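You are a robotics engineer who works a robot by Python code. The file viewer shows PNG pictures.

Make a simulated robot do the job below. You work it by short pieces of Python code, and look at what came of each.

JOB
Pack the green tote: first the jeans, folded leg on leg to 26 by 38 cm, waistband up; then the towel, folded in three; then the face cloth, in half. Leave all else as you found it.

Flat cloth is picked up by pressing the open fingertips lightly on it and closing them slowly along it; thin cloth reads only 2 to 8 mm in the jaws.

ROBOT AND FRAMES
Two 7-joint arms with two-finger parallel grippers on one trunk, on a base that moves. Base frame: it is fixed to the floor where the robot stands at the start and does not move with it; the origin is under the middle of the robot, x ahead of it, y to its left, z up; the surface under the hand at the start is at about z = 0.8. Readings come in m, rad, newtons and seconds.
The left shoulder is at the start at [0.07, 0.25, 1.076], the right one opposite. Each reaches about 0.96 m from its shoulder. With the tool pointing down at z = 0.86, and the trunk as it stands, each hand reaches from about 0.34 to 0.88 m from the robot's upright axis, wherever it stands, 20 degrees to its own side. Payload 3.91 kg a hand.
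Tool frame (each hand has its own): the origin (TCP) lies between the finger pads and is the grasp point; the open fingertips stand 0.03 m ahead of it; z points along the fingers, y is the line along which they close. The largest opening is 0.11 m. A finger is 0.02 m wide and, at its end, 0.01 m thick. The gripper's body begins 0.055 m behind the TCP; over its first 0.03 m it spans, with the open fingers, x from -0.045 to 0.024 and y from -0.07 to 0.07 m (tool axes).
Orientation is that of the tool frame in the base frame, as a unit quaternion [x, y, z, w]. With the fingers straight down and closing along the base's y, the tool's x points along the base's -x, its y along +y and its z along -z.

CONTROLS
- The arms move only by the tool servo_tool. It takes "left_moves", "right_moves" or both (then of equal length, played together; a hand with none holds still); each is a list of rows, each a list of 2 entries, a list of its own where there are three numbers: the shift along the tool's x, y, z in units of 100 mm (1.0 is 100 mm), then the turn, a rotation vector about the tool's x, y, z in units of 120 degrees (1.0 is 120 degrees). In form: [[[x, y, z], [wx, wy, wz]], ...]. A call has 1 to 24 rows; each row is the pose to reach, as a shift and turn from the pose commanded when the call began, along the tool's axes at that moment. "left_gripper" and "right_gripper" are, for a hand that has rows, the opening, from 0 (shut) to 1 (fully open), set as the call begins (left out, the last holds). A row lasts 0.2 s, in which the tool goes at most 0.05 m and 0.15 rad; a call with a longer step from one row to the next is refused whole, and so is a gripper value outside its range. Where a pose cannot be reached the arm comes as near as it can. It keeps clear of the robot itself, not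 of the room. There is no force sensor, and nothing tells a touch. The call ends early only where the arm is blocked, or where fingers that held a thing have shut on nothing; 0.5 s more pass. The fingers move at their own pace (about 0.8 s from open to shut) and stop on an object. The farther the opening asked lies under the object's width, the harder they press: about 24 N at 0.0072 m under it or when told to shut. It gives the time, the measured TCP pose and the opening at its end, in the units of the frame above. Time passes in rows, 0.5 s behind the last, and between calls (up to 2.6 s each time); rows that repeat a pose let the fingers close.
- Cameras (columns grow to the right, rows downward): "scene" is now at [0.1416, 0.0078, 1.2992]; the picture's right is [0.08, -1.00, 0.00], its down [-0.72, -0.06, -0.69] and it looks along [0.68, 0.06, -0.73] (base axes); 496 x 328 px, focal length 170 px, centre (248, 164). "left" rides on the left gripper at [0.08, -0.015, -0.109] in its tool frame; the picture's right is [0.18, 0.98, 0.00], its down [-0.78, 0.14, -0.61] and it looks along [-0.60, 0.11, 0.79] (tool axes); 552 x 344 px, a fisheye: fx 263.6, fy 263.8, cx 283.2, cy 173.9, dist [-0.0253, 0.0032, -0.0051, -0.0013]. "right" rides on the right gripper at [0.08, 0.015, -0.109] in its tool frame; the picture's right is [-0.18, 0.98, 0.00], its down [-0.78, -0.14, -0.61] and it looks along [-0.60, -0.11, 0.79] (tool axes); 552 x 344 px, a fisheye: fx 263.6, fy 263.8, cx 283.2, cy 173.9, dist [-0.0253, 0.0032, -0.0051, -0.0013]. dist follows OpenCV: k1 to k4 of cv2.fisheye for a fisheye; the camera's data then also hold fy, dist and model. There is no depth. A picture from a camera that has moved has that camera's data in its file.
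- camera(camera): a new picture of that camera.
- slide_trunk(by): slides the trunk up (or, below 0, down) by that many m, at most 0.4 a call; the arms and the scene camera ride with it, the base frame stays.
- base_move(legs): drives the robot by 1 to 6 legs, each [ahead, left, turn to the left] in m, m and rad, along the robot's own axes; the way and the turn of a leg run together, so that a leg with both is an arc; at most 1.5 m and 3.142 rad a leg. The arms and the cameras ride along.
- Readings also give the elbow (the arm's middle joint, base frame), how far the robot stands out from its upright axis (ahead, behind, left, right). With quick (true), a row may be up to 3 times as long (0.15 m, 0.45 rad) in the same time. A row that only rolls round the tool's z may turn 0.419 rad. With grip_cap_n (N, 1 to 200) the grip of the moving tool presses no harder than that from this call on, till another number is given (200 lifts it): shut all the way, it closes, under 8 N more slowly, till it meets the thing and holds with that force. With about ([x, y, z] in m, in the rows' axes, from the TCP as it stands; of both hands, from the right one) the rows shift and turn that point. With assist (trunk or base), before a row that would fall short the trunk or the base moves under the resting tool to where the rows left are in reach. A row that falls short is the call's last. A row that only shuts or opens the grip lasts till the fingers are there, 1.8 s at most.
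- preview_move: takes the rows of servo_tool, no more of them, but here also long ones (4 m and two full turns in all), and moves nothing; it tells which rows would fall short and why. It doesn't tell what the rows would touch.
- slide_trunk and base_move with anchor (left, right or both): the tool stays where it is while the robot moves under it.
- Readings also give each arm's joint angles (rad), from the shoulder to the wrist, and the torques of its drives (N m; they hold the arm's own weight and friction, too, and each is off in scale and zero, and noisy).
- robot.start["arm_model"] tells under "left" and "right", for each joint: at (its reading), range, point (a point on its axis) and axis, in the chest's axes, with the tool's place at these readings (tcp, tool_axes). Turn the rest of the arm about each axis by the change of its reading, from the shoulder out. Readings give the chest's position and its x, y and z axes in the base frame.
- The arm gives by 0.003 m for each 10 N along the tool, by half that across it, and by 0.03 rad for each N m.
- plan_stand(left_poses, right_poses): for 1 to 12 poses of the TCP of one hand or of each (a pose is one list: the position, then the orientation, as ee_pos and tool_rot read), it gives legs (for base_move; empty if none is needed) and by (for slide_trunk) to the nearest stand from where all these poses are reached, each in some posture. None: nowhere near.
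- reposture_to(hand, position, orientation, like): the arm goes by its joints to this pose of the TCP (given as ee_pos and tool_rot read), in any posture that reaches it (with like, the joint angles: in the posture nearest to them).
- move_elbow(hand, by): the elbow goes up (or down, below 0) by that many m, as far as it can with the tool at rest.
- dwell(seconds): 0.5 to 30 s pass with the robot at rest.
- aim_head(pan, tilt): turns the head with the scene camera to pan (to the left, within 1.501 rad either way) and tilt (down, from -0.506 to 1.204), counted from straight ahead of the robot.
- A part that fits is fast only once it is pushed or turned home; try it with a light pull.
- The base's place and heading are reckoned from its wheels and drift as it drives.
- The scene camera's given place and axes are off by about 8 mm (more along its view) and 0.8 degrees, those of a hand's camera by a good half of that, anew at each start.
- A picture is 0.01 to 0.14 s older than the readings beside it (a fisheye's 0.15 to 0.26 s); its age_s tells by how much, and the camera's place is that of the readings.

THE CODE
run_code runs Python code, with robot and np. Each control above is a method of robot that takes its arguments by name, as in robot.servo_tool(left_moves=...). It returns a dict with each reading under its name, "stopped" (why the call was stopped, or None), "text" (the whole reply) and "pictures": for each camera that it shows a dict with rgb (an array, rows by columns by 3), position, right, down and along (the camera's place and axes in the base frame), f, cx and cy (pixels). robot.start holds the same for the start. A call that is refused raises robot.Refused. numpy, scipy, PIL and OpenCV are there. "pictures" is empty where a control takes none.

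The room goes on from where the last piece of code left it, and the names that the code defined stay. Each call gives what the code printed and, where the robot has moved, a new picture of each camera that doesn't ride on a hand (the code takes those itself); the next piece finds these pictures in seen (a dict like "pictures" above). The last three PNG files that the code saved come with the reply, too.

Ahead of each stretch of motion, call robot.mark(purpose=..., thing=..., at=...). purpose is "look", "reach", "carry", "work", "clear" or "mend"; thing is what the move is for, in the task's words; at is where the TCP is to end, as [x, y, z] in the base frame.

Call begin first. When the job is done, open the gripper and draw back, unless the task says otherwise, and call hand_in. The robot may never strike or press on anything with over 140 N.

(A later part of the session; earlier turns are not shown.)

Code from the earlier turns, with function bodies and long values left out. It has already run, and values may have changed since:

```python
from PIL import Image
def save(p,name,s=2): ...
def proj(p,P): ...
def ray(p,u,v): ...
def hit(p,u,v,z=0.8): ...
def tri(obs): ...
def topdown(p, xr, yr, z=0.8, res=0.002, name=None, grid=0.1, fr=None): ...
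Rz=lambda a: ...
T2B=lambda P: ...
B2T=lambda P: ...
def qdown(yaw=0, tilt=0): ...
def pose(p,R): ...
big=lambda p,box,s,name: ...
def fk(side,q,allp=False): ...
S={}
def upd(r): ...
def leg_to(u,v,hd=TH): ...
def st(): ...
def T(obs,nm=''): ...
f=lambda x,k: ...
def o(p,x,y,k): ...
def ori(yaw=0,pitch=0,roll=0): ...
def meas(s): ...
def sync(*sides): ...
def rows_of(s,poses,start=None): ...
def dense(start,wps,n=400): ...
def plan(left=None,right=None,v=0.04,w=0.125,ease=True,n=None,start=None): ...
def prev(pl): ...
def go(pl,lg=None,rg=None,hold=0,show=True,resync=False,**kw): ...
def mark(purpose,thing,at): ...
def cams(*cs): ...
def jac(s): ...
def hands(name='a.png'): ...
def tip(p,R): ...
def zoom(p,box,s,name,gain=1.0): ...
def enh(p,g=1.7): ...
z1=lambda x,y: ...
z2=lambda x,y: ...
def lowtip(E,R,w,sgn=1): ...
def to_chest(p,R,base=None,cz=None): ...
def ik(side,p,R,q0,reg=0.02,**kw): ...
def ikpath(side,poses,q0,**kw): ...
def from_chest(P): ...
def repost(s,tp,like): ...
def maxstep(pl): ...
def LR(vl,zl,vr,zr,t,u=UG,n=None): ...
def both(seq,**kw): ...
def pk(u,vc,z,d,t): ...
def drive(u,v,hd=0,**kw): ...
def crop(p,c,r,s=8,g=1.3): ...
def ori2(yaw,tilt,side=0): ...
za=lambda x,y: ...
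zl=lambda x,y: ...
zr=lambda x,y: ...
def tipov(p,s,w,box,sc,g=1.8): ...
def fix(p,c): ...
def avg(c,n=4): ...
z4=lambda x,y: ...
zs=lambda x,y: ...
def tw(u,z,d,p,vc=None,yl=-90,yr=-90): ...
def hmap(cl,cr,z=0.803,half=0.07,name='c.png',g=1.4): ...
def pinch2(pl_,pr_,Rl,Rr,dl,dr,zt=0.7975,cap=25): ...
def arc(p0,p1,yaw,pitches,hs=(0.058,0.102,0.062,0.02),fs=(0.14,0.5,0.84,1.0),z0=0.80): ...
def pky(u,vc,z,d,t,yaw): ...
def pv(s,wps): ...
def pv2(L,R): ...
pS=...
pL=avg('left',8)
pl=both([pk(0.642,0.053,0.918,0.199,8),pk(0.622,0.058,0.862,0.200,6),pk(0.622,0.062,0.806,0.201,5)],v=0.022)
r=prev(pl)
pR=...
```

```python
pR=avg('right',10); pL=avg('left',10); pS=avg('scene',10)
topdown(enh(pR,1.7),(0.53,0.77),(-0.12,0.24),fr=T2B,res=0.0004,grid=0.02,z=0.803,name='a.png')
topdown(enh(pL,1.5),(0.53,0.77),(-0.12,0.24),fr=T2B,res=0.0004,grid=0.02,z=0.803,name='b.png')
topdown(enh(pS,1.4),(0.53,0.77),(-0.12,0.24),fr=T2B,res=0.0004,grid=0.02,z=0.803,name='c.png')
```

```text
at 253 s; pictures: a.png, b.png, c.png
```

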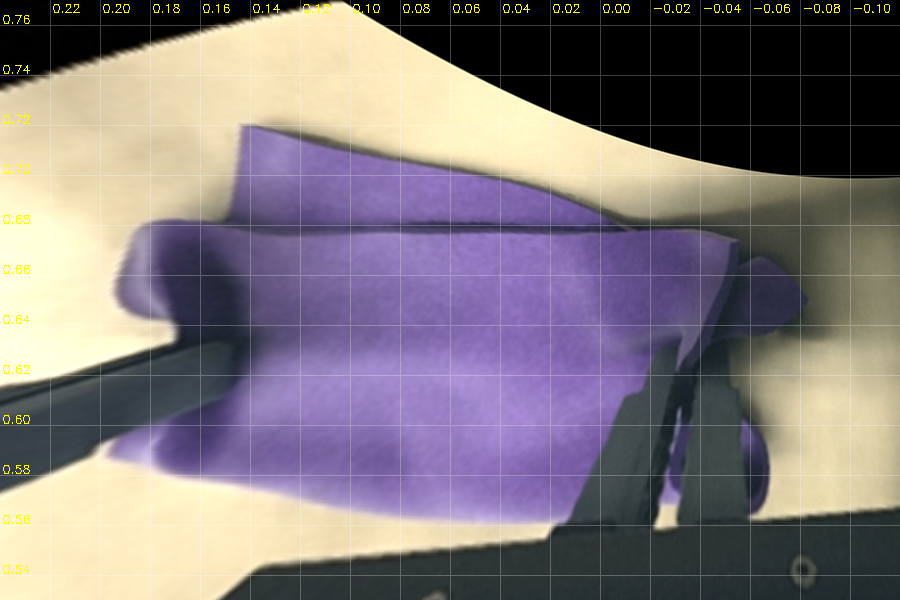

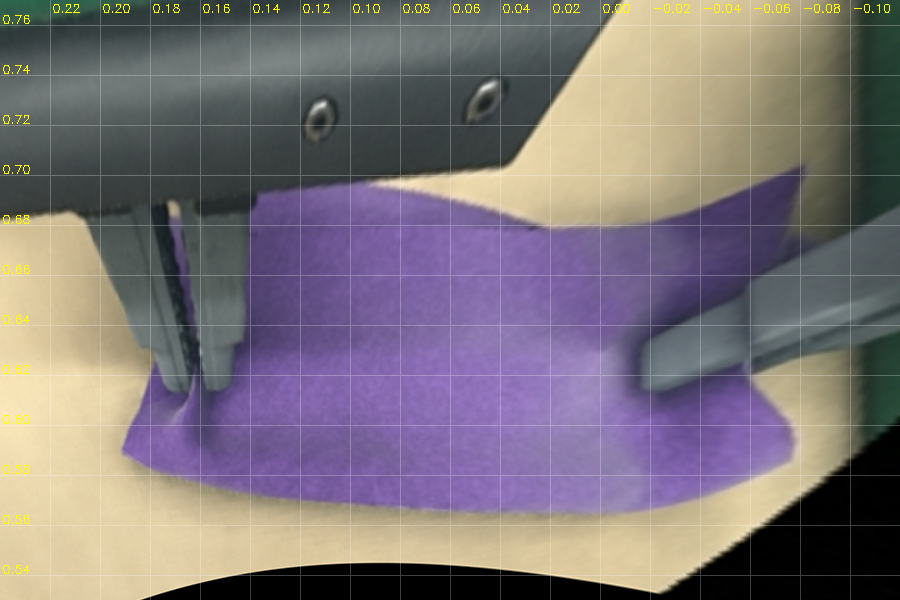

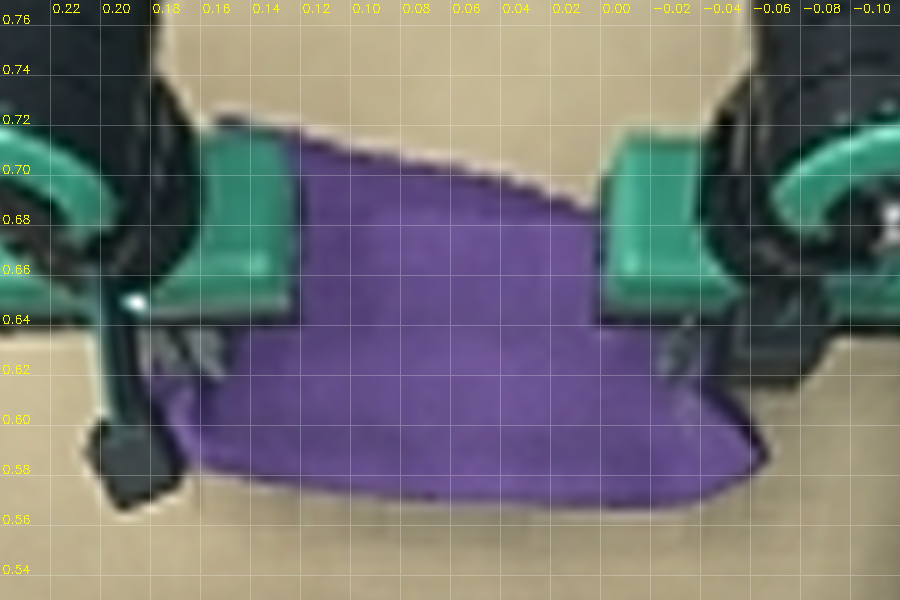

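```python
def about_r(pr,d,yaw,zl,zr,t):
    c,s=np.cos(np.radians(yaw)),np.sin(np.radians(yaw))
    return (tip([pr[0]-s*d,pr[1]+c*d,zl],ori2(yaw,0) if False else Rz(np.radians(yaw))@ori(0,0,-t)), tip([pr[0],pr[1],zr],Rz(np.radians(yaw))@ori(-180,0,t)))
seq=[about_r((0.621,-0.039),0.200,-6,0.822,0.813,4),about_r((0.617,-0.040),0.201,-13,0.808,0.812,3)]
pl=both(seq,v=0.012,w=0.06)
for p,R in pl['right']:
    c=np.array([p+R@np.array([x,y,z]) for x in(-0.045,0.024) for y in(-0.07,0.07) for z in(-0.055,)])
    i=c[:,1].argmin(); print(np.round(c[i],3),end=' ')
r=prev(pl); print(len(pl['left']))
def maps():
    global pR,pL,pS
    pR=avg('right',6); pL=avg('left',6); pS=avg('scene',6)
    ims=[topdown(enh(p,g),(0.53,0.77),(-0.12,0.24),fr=T2B,res=0.0005,grid=0.02,z=0.803)[:478,:718] for p,g in((pR,1.7),(pL,1.5),(pS,1.4))]
    Image.fromarray(np.vstack([np.hstack(ims[:2]),np.hstack([ims[2],ims[2]*0])])).save('c.png')
if 'every row' in r['text']:
    go(pl); hands('h.png'); maps()
```

```text
[ 0.645 -0.116  0.886] [ 0.641 -0.116  0.89 ] [ 0.637 -0.117  0.893] [ 0.631 -0.117  0.893] [ 0.626 -0.118  0.893] [ 0.624 -0.118  0.893] every row is in reach
6
t 254.4 base [0.23  0.072] 0.4 chest z 1.2806 stop None
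left [0.6626 0.1569 0.8386] z [-0.01 -0.06 -1.  ] y [ 0.22  0.97 -0.06] open 0.0044 elb [0.67 0.48 1.24] q [ 1.48  0.44 -2.19  1.95  1.21 -0.94  1.41]
right [ 0.6172 -0.0418  0.8432] z [ 0.01  0.05 -1.  ] y [-0.23 -0.97 -0.05] open 0.0068 elb [ 0.63 -0.39  1.18] q [ 1.3   0.61 -2.03  2.11 -2.13  1.14  1.9 ]
 err left [ 0.  -0.5  0.6] [-0.57  0.14 -0.03] tq [22.7, -0.91, 8.51, 3.81, -0.2, 0.1, -0.02]
 err right [ 0.6 -0.3  1.2] [ 0.09  0.17 -0.13] tq [17.75, 2.73, 5.71, 2.76, -0.13, -0.21, 0.02]
at 254 s; pictures: scene, h.png, c.png
```

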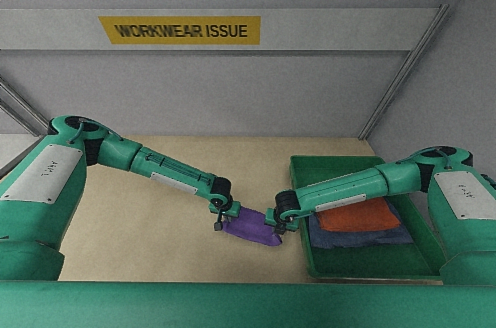

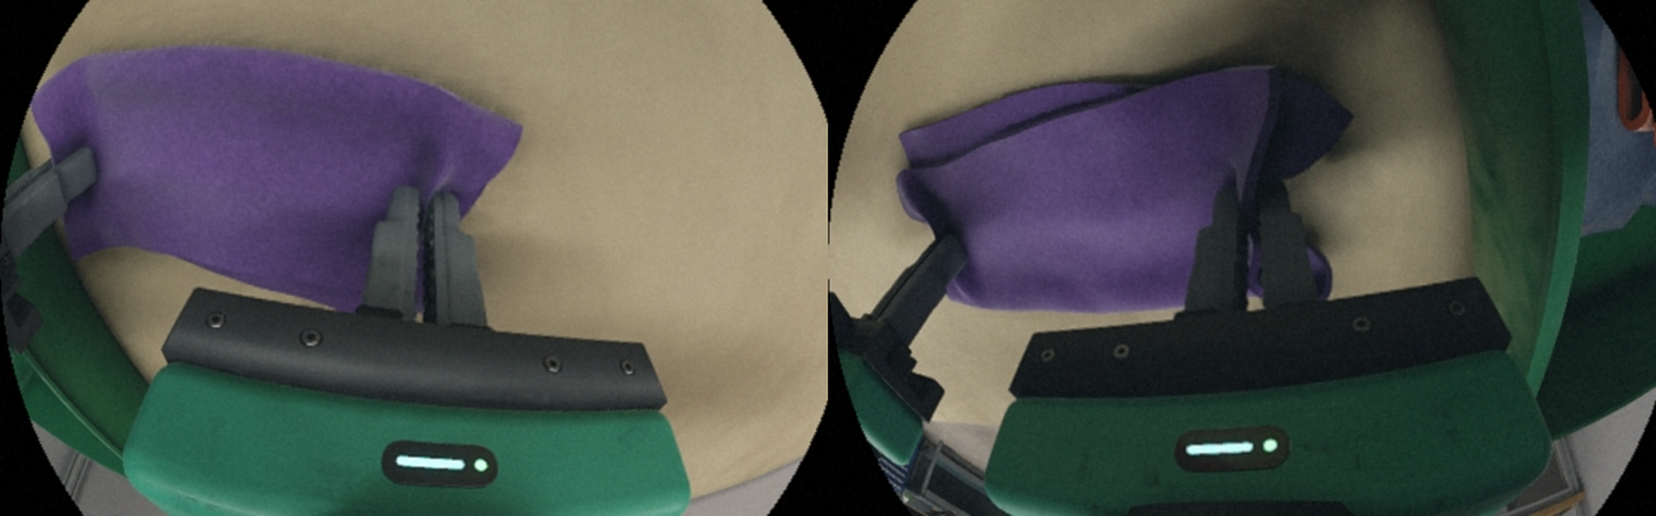

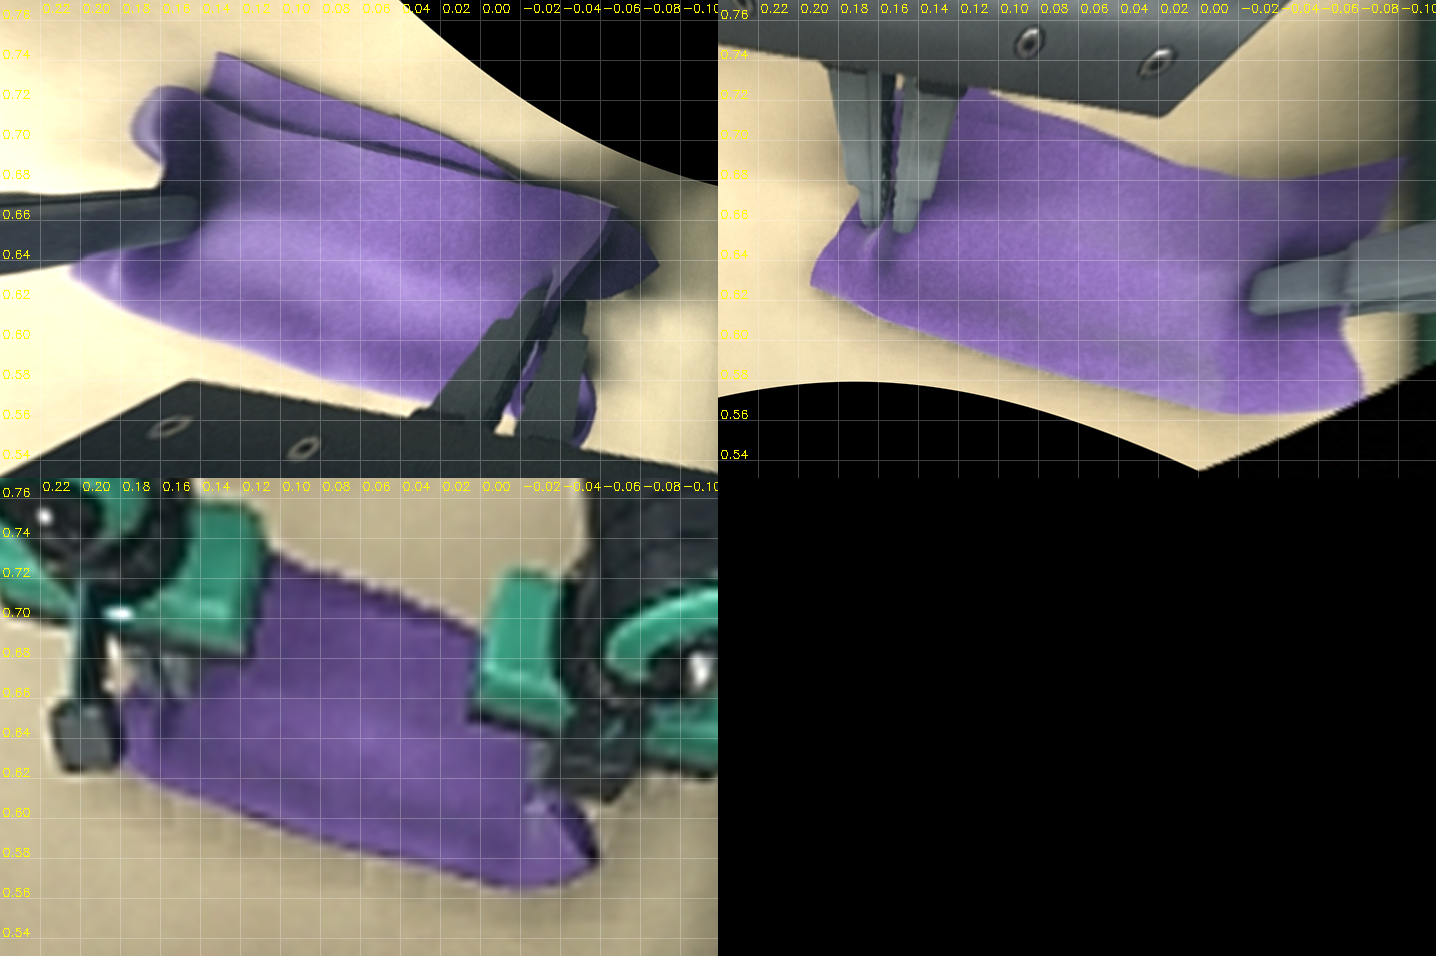

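```python
mark('mend','face cloth',[0.69,0.05,0.89])
a=about_r((0.6145,-0.050),0.222,-13,0.809,0.818,2)
pa=both([a],n=3,ease=False)
pb=plan(left=[tip([0.668,0.167,0.84],ori(-25)),tip([0.70,0.152,0.865],ori(-103))],right=[tip([0.618,-0.05,0.845],ori(-183)),tip([0.652,-0.052,0.865],ori(-103))],v=0.03,w=0.14,start={s:pa[s][-1] for s in pa})
pl={s:pa[s]+pb[s] for s in pa}
for p,R in pl['right']:
    c=np.array([p+R@np.array([x,y,z]) for x in(-0.045,0.024) for y in(-0.07,0.07) for z in(-0.055,)])
    i=c[:,1].argmin(); print(np.round(c[i],3),end=' ')
r=prev(pl); print(len(pl['left']))
if 'every row' in r['text']:
    go(pl,lg=0.028,rg=0.028); hands('h.png'); maps()
```

```text
[ 0.623 -0.121  0.896] [ 0.622 -0.124  0.898] [ 0.621 -0.126  0.901] [ 0.627 -0.125  0.912] [ 0.637 -0.121  0.929] [ 0.58  -0.123  0.934] [ 0.593 -0.128  0.937] [ 0.607 -0.131  0.94 ] [ 0.621 -0.133  0.943] [ 0.635 -0.133  0.945] [ 0.649 -0.132  0.947] [ 0.664 -0.13   0.948] [ 0.678 -0.126  0.949] [ 0.691 -0.121  0.95 ] [ 0.704 -0.115  0.95 ] [ 0.71  -0.112  0.95 ] every row is in reach
16
t 258.0 base [0.23  0.072] 0.4 chest z 1.2783 stop None
left [0.7004 0.1516 0.8953] z [-0.   -0.01 -1.  ] y [ 0.97 -0.23 -0.  ] open 0.0286 elb [0.68 0.45 1.3 ] q [ 1.66  0.38 -2.22  1.93  1.42 -0.95 -0.23]
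right [ 0.6523 -0.0514  0.8959] z [ 0.  0. -1.] y [ 0.97 -0.23  0.  ] open 0.0279 elb [ 0.65 -0.37  1.28] q [ 1.61  0.53 -2.2   2.11 -1.89  1.03  0.32]
 err left [ 0.4 -0.4  0.3] [-0.5   0.13 -0.28] tq [24.28, -1.16, 9.17, 2.44, -0.08, -0.08, 0.03]
 err right [0.3 0.6 0.9] [ 0.09 -0.08 -0.18] tq [18.95, 1.86, 5.79, 1.1, -0.17, -0.13, 0.03]
at 258 s; pictures: scene, h.png, c.png
```

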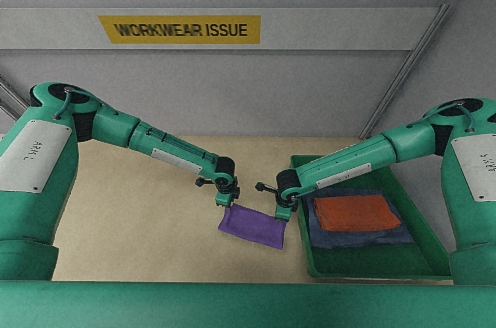

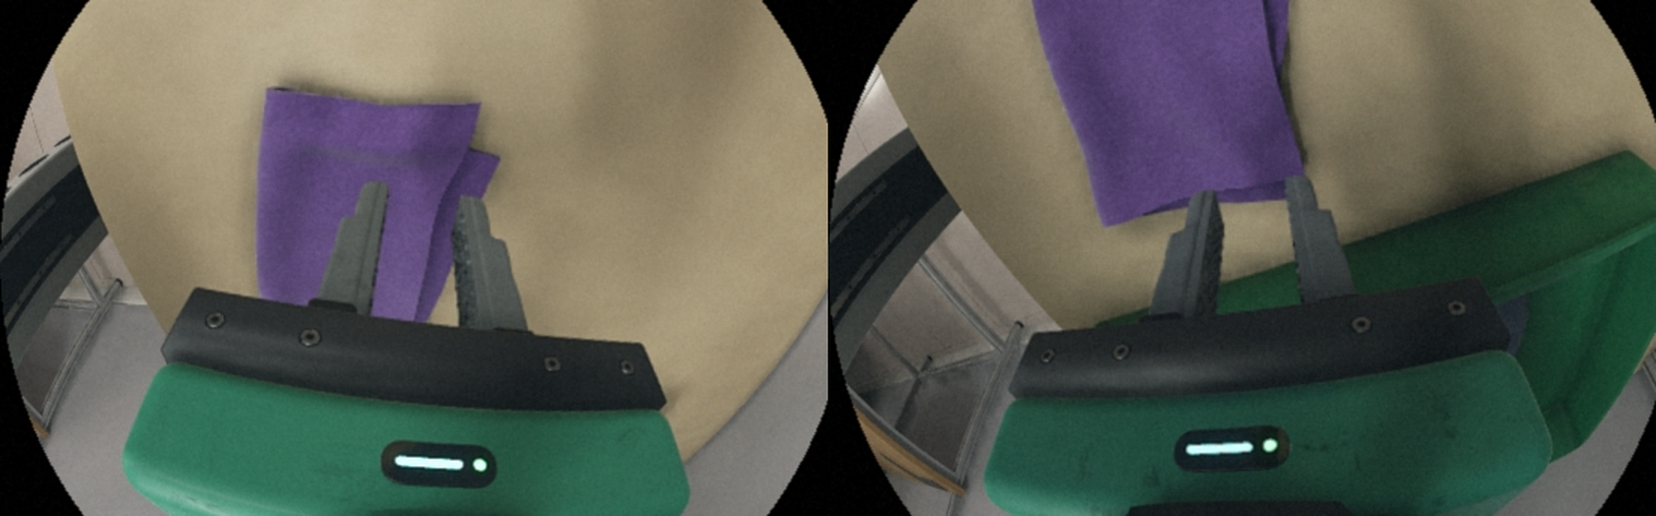

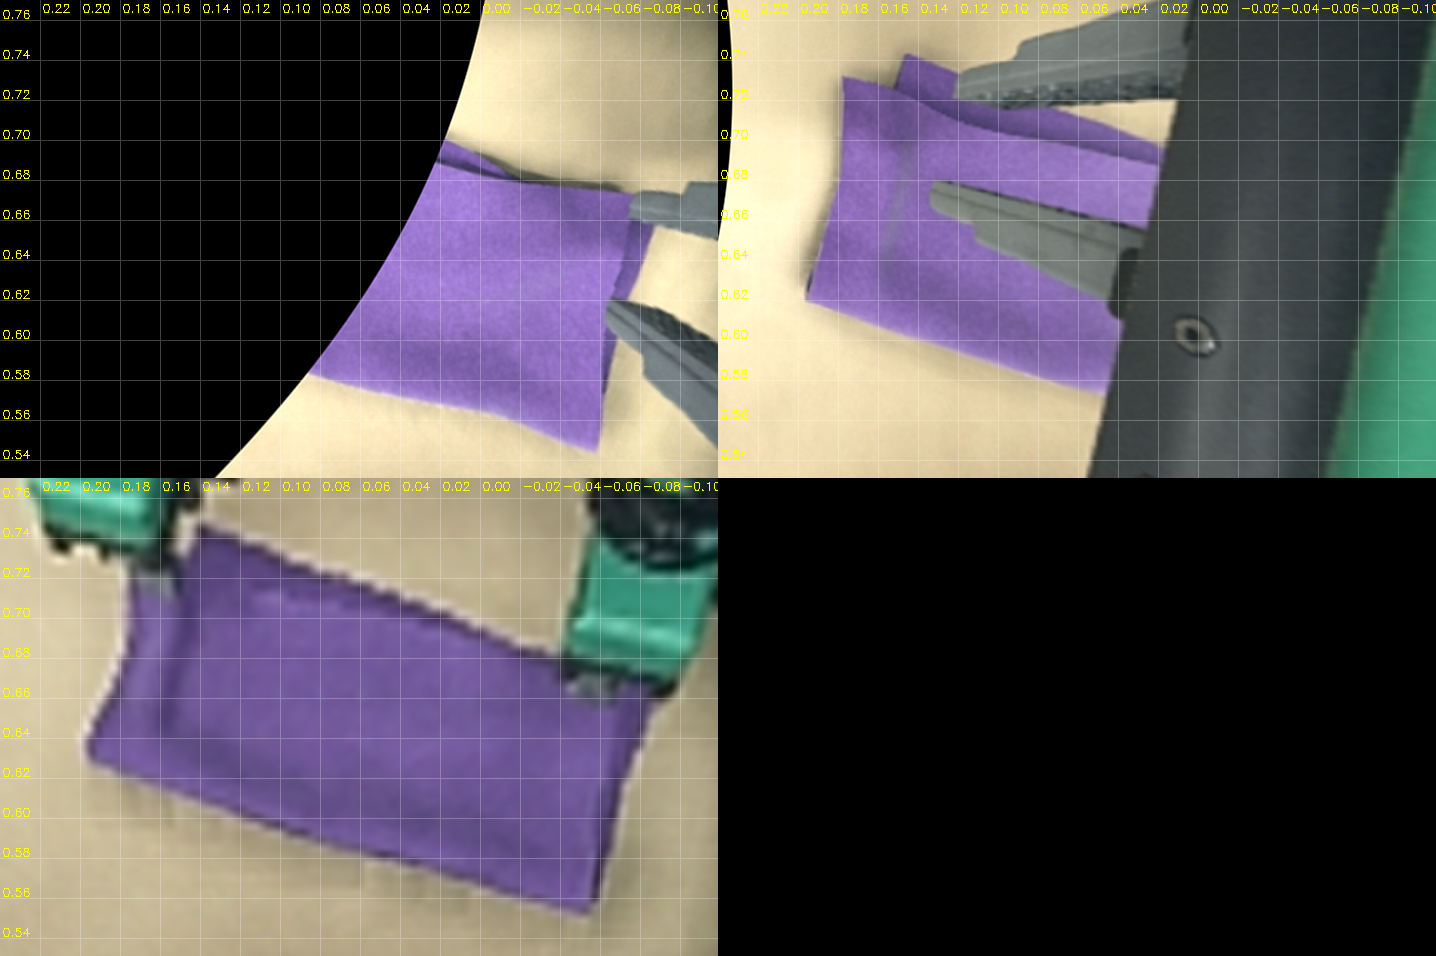

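```python
def two(u,z,pt,vl=-0.243,vr=-0.461,rl=0): return tip([u,vl,z],ori(-90,pt,rl)),tip([u,vr,z],ori(-90,pt))
for rl,pend in ((0,0),(0,-15),(0,-25),(-6,-25),(-8,-35)):
    seq=[(tip([0.71,0.166,0.7975],ori(-103)),tip([0.646,-0.048,0.7985],ori(-103))),two(0.66,0.98,0,0.166,-0.052),two(0.70,1.13,10,0.10,-0.118),two(0.76,1.135,18,rl=rl),two(0.76,1.085,18,rl=rl),two(0.69,1.02,15,rl=rl),two(0.62,0.955,5,rl=rl),two(0.66,0.94,pend*0.3,rl=rl),two(0.70,0.905,pend*0.7,rl=rl),two(0.72,0.865,pend,rl=rl),two(0.745,0.872,pend,rl=rl),two(0.745,0.93,pend*0.5,rl=rl)]
    print(rl,pend); pv2([a for a,b in seq],[b for a,b in seq])
seq=[two(0.70,1.13,10,0.10,-0.118),two(0.76,1.135,18),two(0.76,1.085,18),two(0.62,0.955,5),two(0.72,0.865,-15),two(0.745,0.872,-15)]
ikpath('left',[a for a,b in seq],S['left_joint angles']); ikpath('right',[b for a,b in seq],S['right_joint angles'])
P=hmap((0.71,0.15),(0.65,-0.05),z=0.804,half=0.06)
```

```text
0 0
left hand would fall short: row 4, 5, 6, 7, 8, 9, 10, 11, 12 (row 4: the arm would meet the robot's body; short by 0.03 m and 0.017 rad; no clear posture reaches the last pose from here; it does with the base 0.0 m ahead and -0.1 to the left; with assist the robot looks for a place from which the rows are in reach)
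0 -15
left hand would fall short: row 4, 5, 6, 7, 8, 9, 10, 11, 12 (row 4: the arm would meet the robot's body; short by 0.03 m and 0.017 rad; no clear posture reaches the last pose from here; it does with the base 0.0 m ahead and -0.1 to the left; it does with the tool turned by [-0.244, 0.087, 0.035] rad about the base axes; with assist the robot looks for a place from which the rows are in reach)
0 -25
left hand would fall short: row 4, 5, 6, 7, 8, 9, 10, 11, 12 (row 4: the arm would meet the robot's body; short by 0.03 m and 0.017 rad; no clear posture reaches the last pose from here; it does with the base 0.0 m ahead and -0.1 to the left; it does with the tool turned by [-0.489, 0.175, 0.105] rad about the base axes; with assist the robot looks for a place from which the rows are in reach)
-6 -25
left hand would fall short: row 9, 10, 11, 12 (row 9: the arm would meet the robot's body; short by 0.046 m and 0.14 rad; no clear posture reaches the last pose from here; it does with the base 0.0 m ahead and -0.1 to the left; it does with the tool turned by [-0.227, -0.105, 0.052] rad about the base axes; with assist the robot looks for a place from which the rows are in reach)
-8 -35
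left hand would fall short: row 9, 10, 11, 12 (row 9: joint 2 at its end (1 is at the shoulder); short by 0.036 m and 0.14 rad; no clear posture reaches the last pose from here; it does with the base 0.0 m ahead and -0.1 to the left; it does with the tool turned by [-0.227, -0.105, 0.087] rad about the base axes; with assist the robot looks for a place from which the rows are in reach)
   [0.69 0.1  1.16] [ 1.93  0.42 -1.75  2.07  1.67 -1.4   0.06] err 0.000 marg 0.44 elb [0.42 0.39 0.13]
   [ 0.75 -0.24  1.16] [ 1.74 -0.38 -1.57  1.17  1.42 -1.49 -0.03] err 0.206 marg 0.02 elb [0.42 0.08 0.06]
   [ 0.75 -0.24  1.11] [ 1.61 -0.38 -1.57  1.18  1.29 -1.5  -0.01] err 0.204 marg 0.02 elb [0.43 0.08 0.02]
   [ 0.62 -0.24  0.98] [ 1.24 -0.38 -1.57  1.36  1.15 -1.57  0.16] err 0.217 marg 0.02 elb [ 0.41  0.08 -0.12]
   [ 0.73 -0.24  0.89] [ 1.16 -0.38 -1.57  0.88  1.42 -1.39 -0.31] err 0.403 marg 0.02 elb [ 0.4   0.08 -0.14]
   [ 0.75 -0.24  0.9 ] [ 1.19 -0.38 -1.57  0.84  1.45 -1.37 -0.35] err 0.460 marg 0.02 elb [ 0.4   0.08 -0.13]
   [ 0.69 -0.12  1.16] [ 1.92  0.88 -1.76  2.24 -1.51  1.46 -0.21] err 0.000 marg 0.27 elb [ 0.32 -0.55  0.09]
   [ 0.75 -0.46  1.16] [ 1.53  1.51 -1.35  1.88 -1.63  1.45 -1.2 ] err 0.000 marg 0.56 elb [ 0.11 -0.65  0.  ]
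   [ 0.75 -0.46  1.11] [ 1.26  1.53 -1.21  1.9  -1.68  1.33 -1.19] err 0.000 marg 0.61 elb [ 0.1  -0.65 -0.  ]
   [ 0.62 -0.46  0.98] [ 0.66  1.74 -1.07  2.08 -1.69  1.08 -1.15] err 0.000 marg 0.43 elb [ 0.04 -0.65  0.04]
   [ 0.73 -0.46  0.89] [ 1.11  1.23 -1.49  1.51 -1.63  1.46 -1.28] err 0.000 marg 0.55 elb [ 0.21 -0.62 -0.07]
   [ 0.75 -0.46  0.9 ] [ 1.21  1.17 -1.58  1.44 -1.6   1.46 -1.3 ] err 0.000 marg 0.54 elb [ 0.23 -0.61 -0.06]
at 258 s; pictures: scene, c.png
```

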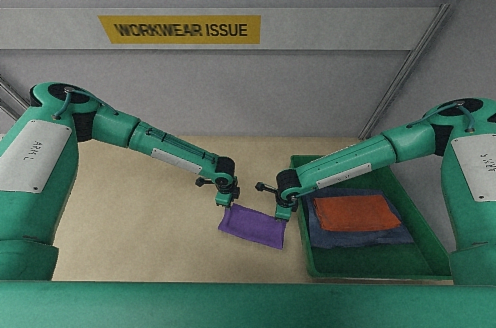

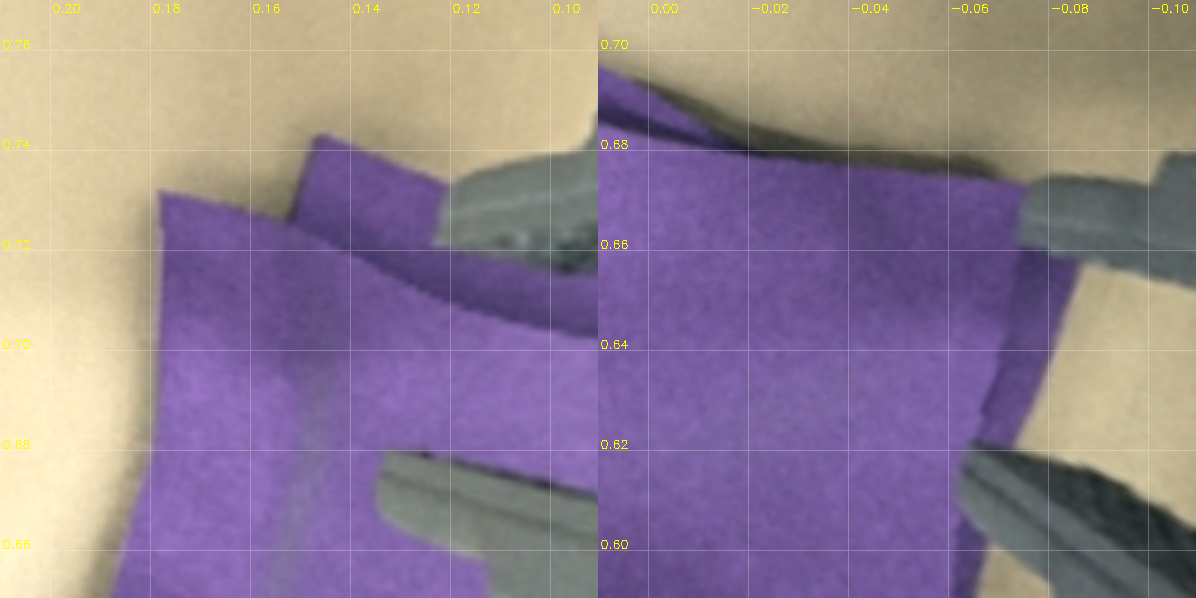

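```python
def two(u,z,pt,vl=-0.24,vr=-0.462,rl=0): return tip([u,vl,z],ori(-90,pt,rl)),tip([u,vr,z],ori(-90,pt))
for rl in (0,-4,-7):
    seq=[(tip([0.7185,0.165,0.7975],ori(-95,-2)),tip([0.648,-0.05,0.7985],ori(-100))),two(0.66,0.98,0,0.166,-0.056),two(0.64,1.13,5,0.10,-0.122),two(0.61,1.135,10,rl=rl),two(0.61,1.085,12,rl=rl),two(0.68,1.02,18,rl=rl),two(0.75,0.955,24,rl=rl),two(0.71,0.94,30,rl=rl),two(0.67,0.905,37,rl=rl),two(0.648,0.868,42,rl=rl),two(0.62,0.876,42,rl=rl),two(0.60,0.92,36,rl=rl),two(0.62,1.0,15,-0.15,-0.40)]
    print(rl); pv2([a for a,b in seq],[b for a,b in seq])
ikpath('left',[a for a,b in seq[2:]],S['left_joint angles']); ikpath('right',[b for a,b in seq[2:]],S['right_joint angles'])
```

```text
0
left hand would fall short: row 4, 5, 6, 7, 8, 9, 10, 11, 12, 13 (row 4: joint 2 at its end (1 is at the shoulder); short by 0.023 m and 0.0 rad; the last pose is in reach with the trunk moved by 0.1 m; with assist the robot looks for a place from which the rows are in reach)
-4
left hand would fall short: row 4, 5, 6, 8, 9, 10, 11, 12, 13 (row 4: the arm would meet the robot's body; short by 0.024 m and 0.0 rad; the last pose is in reach with the trunk moved by 0.1 m; with assist the robot looks for a place from which the rows are in reach)
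-7
left hand would fall short: row 9, 10, 11, 12, 13 (row 9: the arm would meet the robot's body; short by 0.05 m and 0.122 rad; the last pose is in reach with the trunk moved by 0.1 m; with assist the robot looks for a place from which the rows are in reach)
   [0.64 0.1  1.16] [ 1.95  0.41 -1.73  2.17  1.77 -1.39  0.15] err 0.000 marg 0.34 elb [0.41 0.39 0.14]
   [ 0.6  -0.24  1.16] [ 1.83 -0.38 -1.57  1.47  1.62 -1.41  0.29] err 0.050 marg 0.02 elb [0.42 0.08 0.1 ]
   [ 0.6  -0.24  1.11] [ 1.65 -0.38 -1.57  1.51  1.4  -1.47  0.33] err 0.079 marg 0.02 elb [0.43 0.08 0.03]
   [ 0.67 -0.24  1.05] [ 1.42 -0.38 -1.58  1.38  1.09 -1.53  0.19] err 0.008 marg 0.02 elb [ 0.43  0.08 -0.05]
   [ 0.74 -0.24  0.98] [ 1.29 -0.38 -1.62  1.21  0.88 -1.42  0.07] err 0.000 marg 0.02 elb [ 0.42  0.08 -0.1 ]
   [ 0.7  -0.24  0.97] [ 1.15 -0.38 -1.61  1.33  0.63 -1.54  0.14] err 0.001 marg 0.02 elb [ 0.4   0.08 -0.15]
   [ 0.65 -0.24  0.93] [ 0.87 -0.38 -1.57  1.39  0.22 -1.65  0.08] err 0.022 marg 0.02 elb [ 0.34  0.08 -0.23]
   [ 0.63 -0.24  0.89] [ 0.67 -0.38 -1.57  1.37 -0.06 -1.63  0.03] err 0.016 marg 0.02 elb [ 0.29  0.08 -0.28]
   [ 0.6  -0.24  0.9 ] [ 0.62 -0.38 -1.57  1.43 -0.12 -1.68  0.01] err 0.041 marg 0.02 elb [ 0.28  0.08 -0.3 ]
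   [ 0.58 -0.24  0.94] [ 0.75 -0.38 -1.57  1.55  0.12 -1.77  0.08] err 0.119 marg 0.02 elb [ 0.31  0.08 -0.27]
   [ 0.61 -0.15  1.03] [ 1.54 -0.27 -1.72  1.68  1.28 -1.54  0.4 ] err 0.000 marg 0.13 elb [ 0.45  0.12 -0.01]
   [ 0.64 -0.12  1.16] [ 1.95  0.92 -1.75  2.36 -1.41  1.49 -0.15] err 0.000 marg 0.15 elb [ 0.31 -0.56  0.09]
   [ 0.6  -0.46  1.16] [ 0.93  1.91 -0.86  2.16 -1.41  1.37 -1.24] err 0.000 marg 0.35 elb [-0.02 -0.63  0.08]
   [ 0.6  -0.46  1.11] [ 0.77  1.96 -0.91  2.2  -1.47  1.13 -1.23] err 0.000 marg 0.31 elb [-0.02 -0.63  0.11]
   [ 0.67 -0.46  1.05] [ 0.51  1.79 -0.8   2.09 -1.67  0.95 -1.13] err 0.000 marg 0.43 elb [ 0.04 -0.64  0.07]
   [ 0.74 -0.46  0.98] [ 0.48  1.55 -0.8   1.93 -1.9   0.9  -1.09] err 0.000 marg 0.59 elb [ 0.09 -0.65 -0.01]
   [ 0.7  -0.46  0.97] [ 0.44  1.7  -0.96  2.04 -2.08  0.61 -0.88] err 0.000 marg 0.47 elb [ 0.06 -0.65  0.04]
   [ 0.65 -0.46  0.93] [ 0.94  1.74 -1.63  2.1  -2.56  0.44 -0.55] err 0.001 marg 0.30 elb [ 0.03 -0.65  0.03]
   [ 0.63 -0.46  0.89] [ 1.72  1.82 -2.46  2.08 -2.84  0.39 -0.47] err 0.001 marg 0.02 elb [-0.02 -0.64 -0.03]
   [ 0.6  -0.46  0.9 ] [ 1.86  1.99 -2.51  2.13 -2.61  0.44 -0.84] err 0.001 marg 0.06 elb [-0.08 -0.62 -0.06]
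   [ 0.58 -0.46  0.94] [ 1.33  1.94 -2.    2.23 -2.44  0.46 -0.8 ] err 0.000 marg 0.28 elb [-0.06 -0.63  0.02]
   [ 0.61 -0.4   1.03] [ 0.89  1.79 -1.2   2.31 -1.83  1.05 -0.93] err 0.000 marg 0.20 elb [ 0.02 -0.65  0.05]
at 258 s; pictures: scene
```

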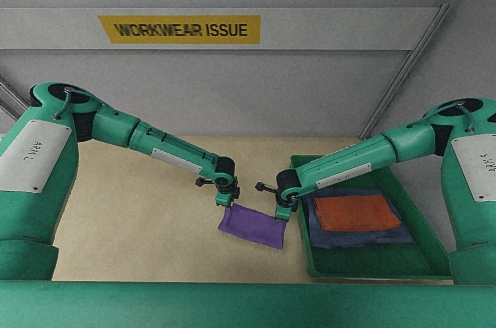

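```python
d2=[two(0.61,1.135,5),two(0.61,1.085,8),two(0.68,1.02,12),two(0.75,0.955,18),two(0.71,0.94,28),two(0.67,0.905,37),two(0.648,0.868,42),two(0.62,0.876,42),two(0.60,0.92,36)]
d1=[two(0.76,1.135,10),two(0.76,1.085,10),two(0.69,1.02,5),two(0.62,0.955,-5),two(0.66,0.94,-18),two(0.70,0.905,-28),two(0.72,0.865,-35),two(0.745,0.872,-35)]
for hd in (-15,-25):
  for nm,sq in (('d2',d2),('d1',d1)):
    print('== hd',hd,nm)
    ikpath('left',[a for a,b in sq],[1.8,0,-1.6,1.6,1.5,-1.4,0],base=(0.23,0.072,hd))
    ikpath('right',[b for a,b in sq],[1.8,1.0,-1.7,2,-1.5,1.4,-0.5],base=(0.23,0.072,hd))
```

```text
== hd -15 d2
   [ 0.61 -0.24  1.16] [ 1.86 -0.17 -1.66  1.51  1.79 -1.49  0.35] err 0.000 marg 0.23 elb [0.44 0.16 0.11]
   [ 0.61 -0.24  1.11] [ 1.78 -0.19 -1.7   1.54  1.65 -1.47  0.41] err 0.000 marg 0.21 elb [0.45 0.15 0.08]
   [ 0.67 -0.24  1.05] [ 1.61 -0.15 -1.73  1.45  1.44 -1.47  0.31] err 0.000 marg 0.25 elb [0.46 0.17 0.02]
   [ 0.74 -0.24  0.98] [ 1.44 -0.14 -1.72  1.3   1.17 -1.46  0.19] err 0.000 marg 0.27 elb [ 0.46  0.18 -0.05]
   [ 0.7  -0.24  0.97] [ 1.39 -0.18 -1.77  1.43  0.96 -1.56  0.38] err 0.000 marg 0.22 elb [ 0.45  0.16 -0.07]
   [ 0.65 -0.24  0.93] [ 1.24 -0.23 -1.8   1.47  0.69 -1.69  0.47] err 0.000 marg 0.17 elb [ 0.43  0.14 -0.13]
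   [ 0.63 -0.24  0.89] [ 1.01 -0.24 -1.74  1.43  0.37 -1.79  0.39] err 0.000 marg 0.16 elb [ 0.39  0.13 -0.2 ]
   [ 0.6  -0.24  0.9 ] [ 1.01 -0.27 -1.75  1.47  0.38 -1.85  0.43] err 0.000 marg 0.13 elb [ 0.39  0.12 -0.2 ]
   [ 0.58 -0.24  0.94] [ 1.28 -0.31 -1.84  1.56  0.78 -1.77  0.61] err 0.000 marg 0.09 elb [ 0.42  0.11 -0.11]
   [ 0.61 -0.46  1.16] [ 1.78  1.31 -1.62  1.97 -1.49  1.62 -1.17] err 0.000 marg 0.39 elb [ 0.19 -0.63  0.03]
   [ 0.61 -0.46  1.11] [ 1.58  1.35 -1.52  2.01 -1.6   1.5  -1.17] err 0.000 marg 0.50 elb [ 0.17 -0.64  0.  ]
   [ 0.67 -0.46  1.05] [ 1.41  1.22 -1.49  1.86 -1.72  1.33 -1.17] err 0.000 marg 0.65 elb [ 0.22 -0.62 -0.02]
   [ 0.74 -0.46  0.98] [ 1.26  1.08 -1.46  1.69 -1.85  1.14 -1.19] err 0.000 marg 0.83 elb [ 0.26 -0.59 -0.06]
   [ 0.7  -0.46  0.97] [ 1.03  1.23 -1.31  1.87 -2.03  0.94 -1.1 ] err 0.000 marg 0.64 elb [ 0.2  -0.62 -0.07]
   [ 0.65 -0.46  0.93] [ 0.58  1.32 -1.    1.97 -2.28  0.72 -1.  ] err 0.000 marg 0.54 elb [ 0.14 -0.63 -0.09]
   [ 0.63 -0.46  0.89] [-0.07  1.12 -0.33  1.97 -2.39  0.71 -1.19] err 0.000 marg 0.47 elb [ 0.07 -0.61 -0.18]
   [ 0.6  -0.46  0.9 ] [-0.27  1.02 -0.06  2.04 -2.36  0.8  -1.35] err 0.000 marg 0.48 elb [ 0.03 -0.59 -0.21]
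   [ 0.58 -0.46  0.94] [-0.29  1.28 -0.07  2.13 -2.25  0.83 -1.16] err 0.000 marg 0.38 elb [ 0.05 -0.63 -0.12]
== hd -15 d1
   [ 0.75 -0.24  1.16] [ 1.8  -0.12 -1.68  1.23  1.66 -1.52  0.04] err 0.000 marg 0.28 elb [0.45 0.18 0.09]
   [ 0.75 -0.24  1.11] [ 1.71 -0.12 -1.7   1.25  1.57 -1.49  0.06] err 0.000 marg 0.28 elb [0.46 0.18 0.05]
   [ 0.69 -0.24  1.05] [ 1.59 -0.13 -1.7   1.37  1.53 -1.46  0.2 ] err 0.000 marg 0.27 elb [0.46 0.18 0.01]
   [ 0.62 -0.24  0.98] [ 1.42 -0.15 -1.69  1.4   1.53 -1.43  0.25] err 0.000 marg 0.26 elb [ 0.45  0.17 -0.06]
   [ 0.67 -0.24  0.97] [ 1.35 -0.13 -1.62  1.17  1.7  -1.47 -0.03] err 0.000 marg 0.27 elb [ 0.45  0.18 -0.09]
   [ 0.71 -0.24  0.93] [ 1.26 -0.19 -1.57  0.84  1.78 -1.55 -0.3 ] err 0.000 marg 0.21 elb [ 0.44  0.15 -0.12]
   [ 0.74 -0.24  0.89] [ 1.18 -0.34 -1.49  0.42  1.75 -1.65 -0.57] err 0.001 marg 0.06 elb [ 0.41  0.1  -0.14]
   [ 0.76 -0.24  0.9 ] [ 1.22 -0.38 -1.56  0.29  1.83 -1.66 -0.65] err 0.057 marg 0.02 elb [ 0.41  0.08 -0.12]
   [ 0.75 -0.46  1.16] [ 1.77  1.   -1.67  1.59 -1.51  1.47 -1.25] err 0.000 marg 0.53 elb [ 0.29 -0.58  0.05]
   [ 0.75 -0.46  1.11] [ 1.66  1.01 -1.64  1.6  -1.58  1.41 -1.24] err 0.000 marg 0.59 elb [ 0.3  -0.58  0.02]
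   [ 0.69 -0.46  1.05] [ 1.52  1.13 -1.61  1.76 -1.64  1.41 -1.2 ] err 0.000 marg 0.60 elb [ 0.25 -0.6  -0.01]
   [ 0.62 -0.46  0.98] [ 1.39  1.18 -1.62  1.82 -1.66  1.46 -1.19] err 0.000 marg 0.55 elb [ 0.23 -0.61 -0.03]
   [ 0.67 -0.46  0.97] [ 1.5   0.95 -1.8   1.53 -1.5   1.58 -1.26] err 0.000 marg 0.43 elb [ 0.31 -0.57 -0.02]
   [ 0.71 -0.46  0.93] [ 1.47  0.72 -1.9   1.18 -1.4   1.65 -1.39] err 0.000 marg 0.35 elb [ 0.38 -0.5  -0.04]
   [ 0.74 -0.46  0.89] [ 1.38  0.55 -1.93  0.87 -1.36  1.73 -1.52] err 0.000 marg 0.28 elb [ 0.41 -0.44 -0.07]
   [ 0.76 -0.46  0.9 ] [ 1.37  0.47 -1.92  0.72 -1.37  1.76 -1.59] err 0.000 marg 0.25 elb [ 0.42 -0.41 -0.08]
== hd -25 d2
   [ 0.61 -0.24  1.16] [ 1.88  0.02 -1.7   1.65  1.8  -1.47  0.47] err 0.000 marg 0.42 elb [0.45 0.24 0.12]
   [ 0.61 -0.24  1.11] [ 1.8  -0.   -1.74  1.68  1.67 -1.45  0.53] err 0.000 marg 0.40 elb [0.46 0.23 0.09]
   [ 0.67 -0.24  1.05] [ 1.66  0.05 -1.78  1.6   1.46 -1.44  0.43] err 0.000 marg 0.45 elb [0.47 0.25 0.03]
   [ 0.74 -0.24  0.98] [ 1.5   0.08 -1.78  1.48  1.21 -1.45  0.33] err 0.000 marg 0.48 elb [ 0.47  0.26 -0.03]
   [ 0.7  -0.24  0.97] [ 1.48  0.   -1.85  1.58  1.04 -1.53  0.54] err 0.000 marg 0.41 elb [ 0.46  0.23 -0.04]
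   [ 0.65 -0.24  0.93] [ 1.38 -0.09 -1.91  1.6   0.85 -1.66  0.68] err 0.000 marg 0.31 elb [ 0.45  0.2  -0.08]
   [ 0.63 -0.24  0.89] [ 1.24 -0.13 -1.92  1.56  0.66 -1.75  0.69] err 0.000 marg 0.26 elb [ 0.44  0.18 -0.13]
   [ 0.6  -0.24  0.9 ] [ 1.26 -0.17 -1.94  1.59  0.71 -1.79  0.75] err 0.000 marg 0.22 elb [ 0.44  0.16 -0.13]
   [ 0.58 -0.24  0.94] [ 1.43 -0.19 -1.93  1.67  0.96 -1.71  0.82] err 0.000 marg 0.21 elb [ 0.45  0.16 -0.06]
   [ 0.61 -0.46  1.16] [ 1.83  1.03 -1.72  1.84 -1.45  1.53 -1.21] err 0.000 marg 0.47 elb [ 0.28 -0.58  0.06]
   [ 0.61 -0.46  1.11] [ 1.68  1.07 -1.65  1.89 -1.56  1.44 -1.19] err 0.000 marg 0.56 elb [ 0.27 -0.59  0.02]
   [ 0.67 -0.46  1.05] [ 1.51  0.94 -1.6   1.73 -1.69  1.3  -1.2 ] err 0.000 marg 0.71 elb [ 0.32 -0.56 -0.02]
   [ 0.74 -0.46  0.98] [ 1.36  0.81 -1.55  1.54 -1.82  1.13 -1.24] err 0.000 marg 0.87 elb [ 0.35 -0.52 -0.06]
   [ 0.7  -0.46  0.97] [ 1.19  0.97 -1.44  1.74 -2.01  0.97 -1.16] err 0.000 marg 0.77 elb [ 0.29 -0.57 -0.09]
   [ 0.65 -0.46  0.93] [ 0.88  1.07 -1.23  1.86 -2.23  0.8  -1.11] err 0.000 marg 0.63 elb [ 0.23 -0.59 -0.13]
   [ 0.63 -0.46  0.89] [ 0.48  1.04 -0.88  1.87 -2.37  0.73 -1.19] err 0.000 marg 0.50 elb [ 0.18 -0.59 -0.18]
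   [ 0.6  -0.46  0.9 ] [ 0.3   1.05 -0.67  1.94 -2.36  0.77 -1.26] err 0.000 marg 0.51 elb [ 0.14 -0.59 -0.19]
   [ 0.58 -0.46  0.94] [ 0.5   1.18 -0.83  2.04 -2.23  0.88 -1.19] err 0.000 marg 0.48 elb [ 0.16 -0.61 -0.14]
== hd -25 d1
   [ 0.75 -0.24  1.16] [ 1.83  0.11 -1.74  1.42  1.68 -1.51  0.16] err 0.000 marg 0.50 elb [0.45 0.27 0.1 ]
   [ 0.75 -0.24  1.11] [ 1.74  0.11 -1.75  1.44  1.59 -1.47  0.19] err 0.000 marg 0.51 elb [0.46 0.27 0.07]
   [ 0.69 -0.24  1.05] [ 1.62  0.08 -1.74  1.54  1.55 -1.43  0.32] err 0.000 marg 0.49 elb [0.47 0.26 0.02]
   [ 0.62 -0.24  0.98] [ 1.45  0.06 -1.71  1.56  1.54 -1.39  0.37] err 0.000 marg 0.46 elb [ 0.46  0.25 -0.05]
   [ 0.67 -0.24  0.97] [ 1.36  0.11 -1.63  1.37  1.7  -1.42  0.1 ] err 0.000 marg 0.51 elb [ 0.46  0.27 -0.08]
   [ 0.71 -0.24  0.93] [ 1.27  0.08 -1.57  1.1   1.8  -1.48 -0.16] err 0.000 marg 0.49 elb [ 0.45  0.26 -0.12]
   [ 0.74 -0.24  0.89] [ 1.19  0.01 -1.52  0.84  1.84 -1.55 -0.36] err 0.000 marg 0.42 elb [ 0.44  0.24 -0.15]
   [ 0.76 -0.24  0.9 ] [ 1.21 -0.01 -1.5   0.73  1.84 -1.59 -0.43] err 0.000 marg 0.39 elb [ 0.44  0.22 -0.14]
   [ 0.75 -0.46  1.16] [ 1.77  0.72 -1.7   1.42 -1.47  1.43 -1.31] err 0.000 marg 0.58 elb [ 0.38 -0.5   0.06]
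   [ 0.75 -0.46  1.11] [ 1.67  0.73 -1.68  1.44 -1.54  1.38 -1.3 ] err 0.000 marg 0.63 elb [ 0.38 -0.5   0.03]
   [ 0.69 -0.46  1.05] [ 1.57  0.85 -1.68  1.61 -1.6   1.38 -1.24] err 0.000 marg 0.63 elb [ 0.35 -0.54  0.  ]
   [ 0.62 -0.46  0.98] [ 1.49  0.91 -1.73  1.68 -1.62  1.44 -1.23] err 0.000 marg 0.57 elb [ 0.33 -0.55 -0.02]
   [ 0.67 -0.46  0.97] [ 1.53  0.67 -1.86  1.36 -1.45  1.57 -1.33] err 0.000 marg 0.44 elb [ 0.39 -0.48 -0.02]
   [ 0.71 -0.46  0.93] [ 1.46  0.42 -1.92  0.95 -1.37  1.68 -1.49] err 0.000 marg 0.33 elb [ 0.44 -0.4  -0.05]
   [ 0.74 -0.46  0.89] [ 1.33  0.2  -1.88  0.51 -1.45  1.8  -1.69] err 0.000 marg 0.21 elb [ 0.45 -0.31 -0.1 ]
   [ 0.76 -0.46  0.9 ] [ 1.28  0.01 -1.69  0.12 -1.67  1.84 -1.89] err 0.033 marg 0.09 elb [ 0.45 -0.23 -0.12]
at 258 s; pictures: none, as the robot has not moved
```

```python
mark('mend','face cloth',[0.672,0.058,0.828])
RlA,RrA=ori(-95,-2),ori(-100)
pl=plan(left=[tip([0.718,0.164,0.825],RlA),tip([0.7188,0.1645,0.7975],RlA)],right=[tip([0.648,-0.0505,0.825],RrA),tip([0.648,-0.0505,0.7995],RrA)],v=0.02)
r=prev(pl)
if 'every row' in r['text']:
    go(pl)
    P=cams('left','right')
    a=P['left']['rgb'][40:230,190:380]; b=P['right']['rgb'][40:230,190:380]
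    Image.fromarray(np.clip(np.hstack([a,b])*1.6,0,255).astype(np.uint8)).resize((1520,760),Image.LANCZOS).save('a.png')
```

```text
every row is in reach
t 259.5 base [0.23  0.072] 0.4 chest z 1.2814 stop None
left [0.72   0.164  0.8319] z [-0.04 -0.01 -1.  ] y [ 1.   -0.09 -0.04] open 0.0282 elb [0.67 0.46 1.24] q [ 1.5   0.39 -2.2   1.76  1.39 -0.94 -0.22]
right [ 0.6482 -0.05    0.8345] z [-0. -0. -1.] y [ 0.98 -0.18 -0.  ] open 0.0275 elb [ 0.65 -0.36  1.23] q [ 1.45  0.51 -2.2   2.01 -2.01  1.02  0.26]
 err left [ 0.2 -0.5  4.4] [-0.62  0.21  0.1 ] tq [19.42, -1.83, 5.02, 2.47, -0.06, 0.04, 0.02]
 err right [0.2 0.5 5. ] [-0.09  0.07 -0.1 ] tq [16.52, 2.07, 3.47, -0.18, -0.41, -0.46, -0.03]
at 259 s; pictures: scene, a.png
```

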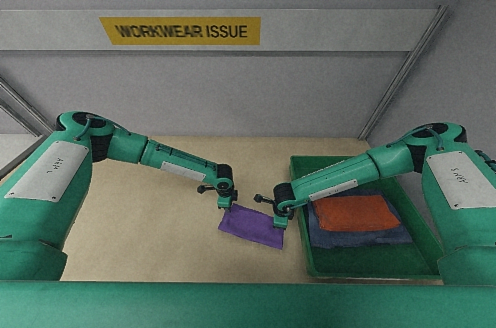

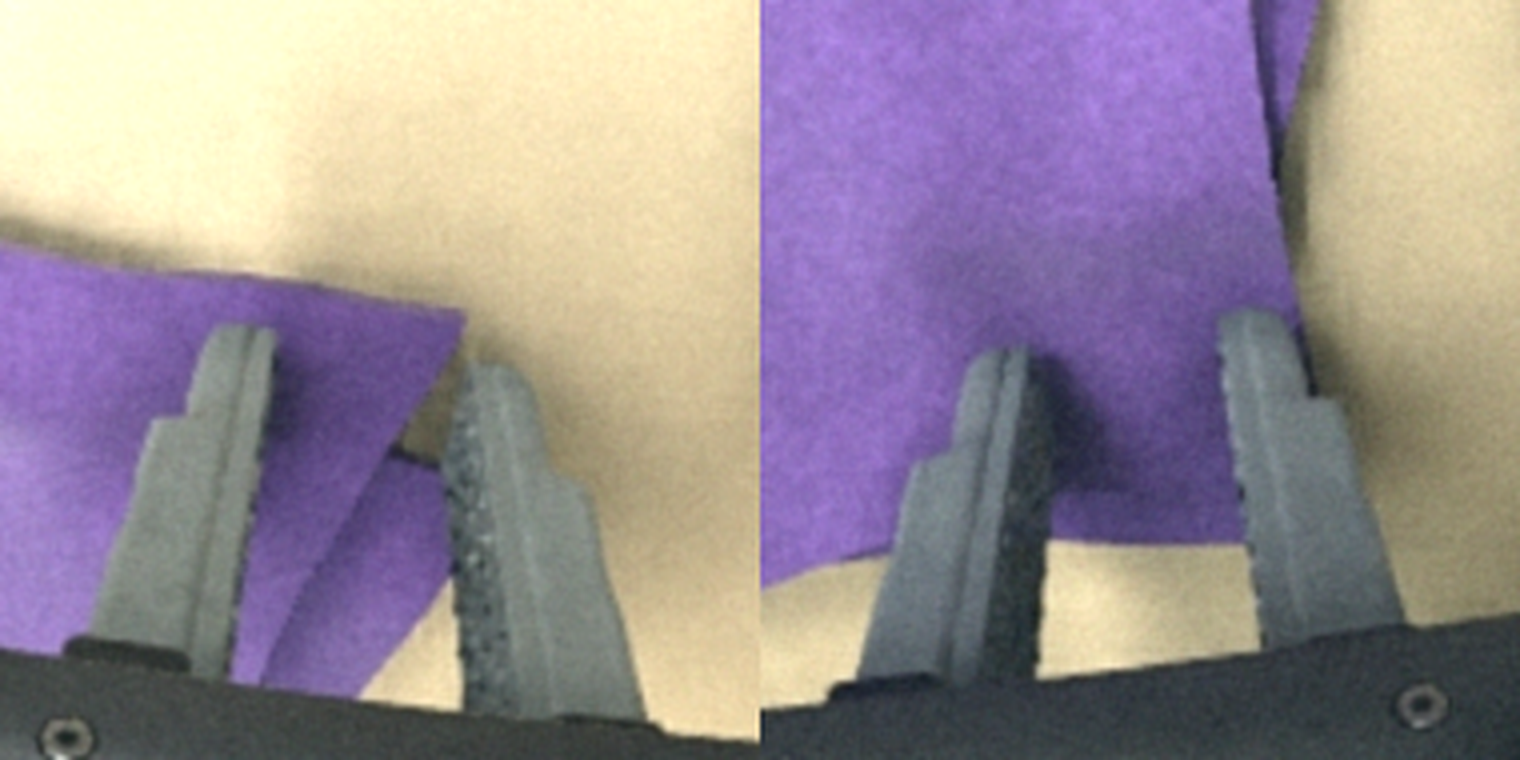

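```python
pl=plan(left=[tip([0.7088,0.1685,0.7978],RlA)],right=[tip([0.638,-0.0487,0.8005],RrA)],n=2,ease=False)
go(pl,lg=0,rg=0,hold=2,grip_cap_n=25)
P=cams('left','right')
a=P['left']['rgb'][40:230,190:380]; b=P['right']['rgb'][40:230,190:380]
Image.fromarray(np.clip(np.hstack([a,b])*1.6,0,255).astype(np.uint8)).resize((1520,760),Image.LANCZOS).save('a.png')
hands('h.png')
```

```text
t 260.4 base [0.23  0.072] 0.4 chest z 1.2811 stop None
left [0.711  0.1659 0.8331] z [-0.03 -0.01 -1.  ] y [ 1.   -0.09 -0.03] open 0.0065 elb [0.67 0.46 1.24] q [ 1.5   0.4  -2.2   1.8   1.36 -0.94 -0.19]
right [ 0.6405 -0.0478  0.8357] z [ 0.  0. -1.] y [ 0.98 -0.18  0.  ] open 0.0085 elb [ 0.65 -0.36  1.23] q [ 1.45  0.51 -2.2   2.03 -2.03  1.03  0.3 ]
 err left [ 1.2 -2.6  5.3] [-0.74 -0.13  0.01] tq [18.33, 1.38, 2.47, 2.67, -0.02, -0.61, 0.02]
 err right [2.5 0.9 5.2] [ 0.01 -0.16 -0.16] tq [13.55, 1.71, 0.96, 1.6, 0.47, -0.45, -0.04]
at 260 s; pictures: scene, a.png, h.png
```

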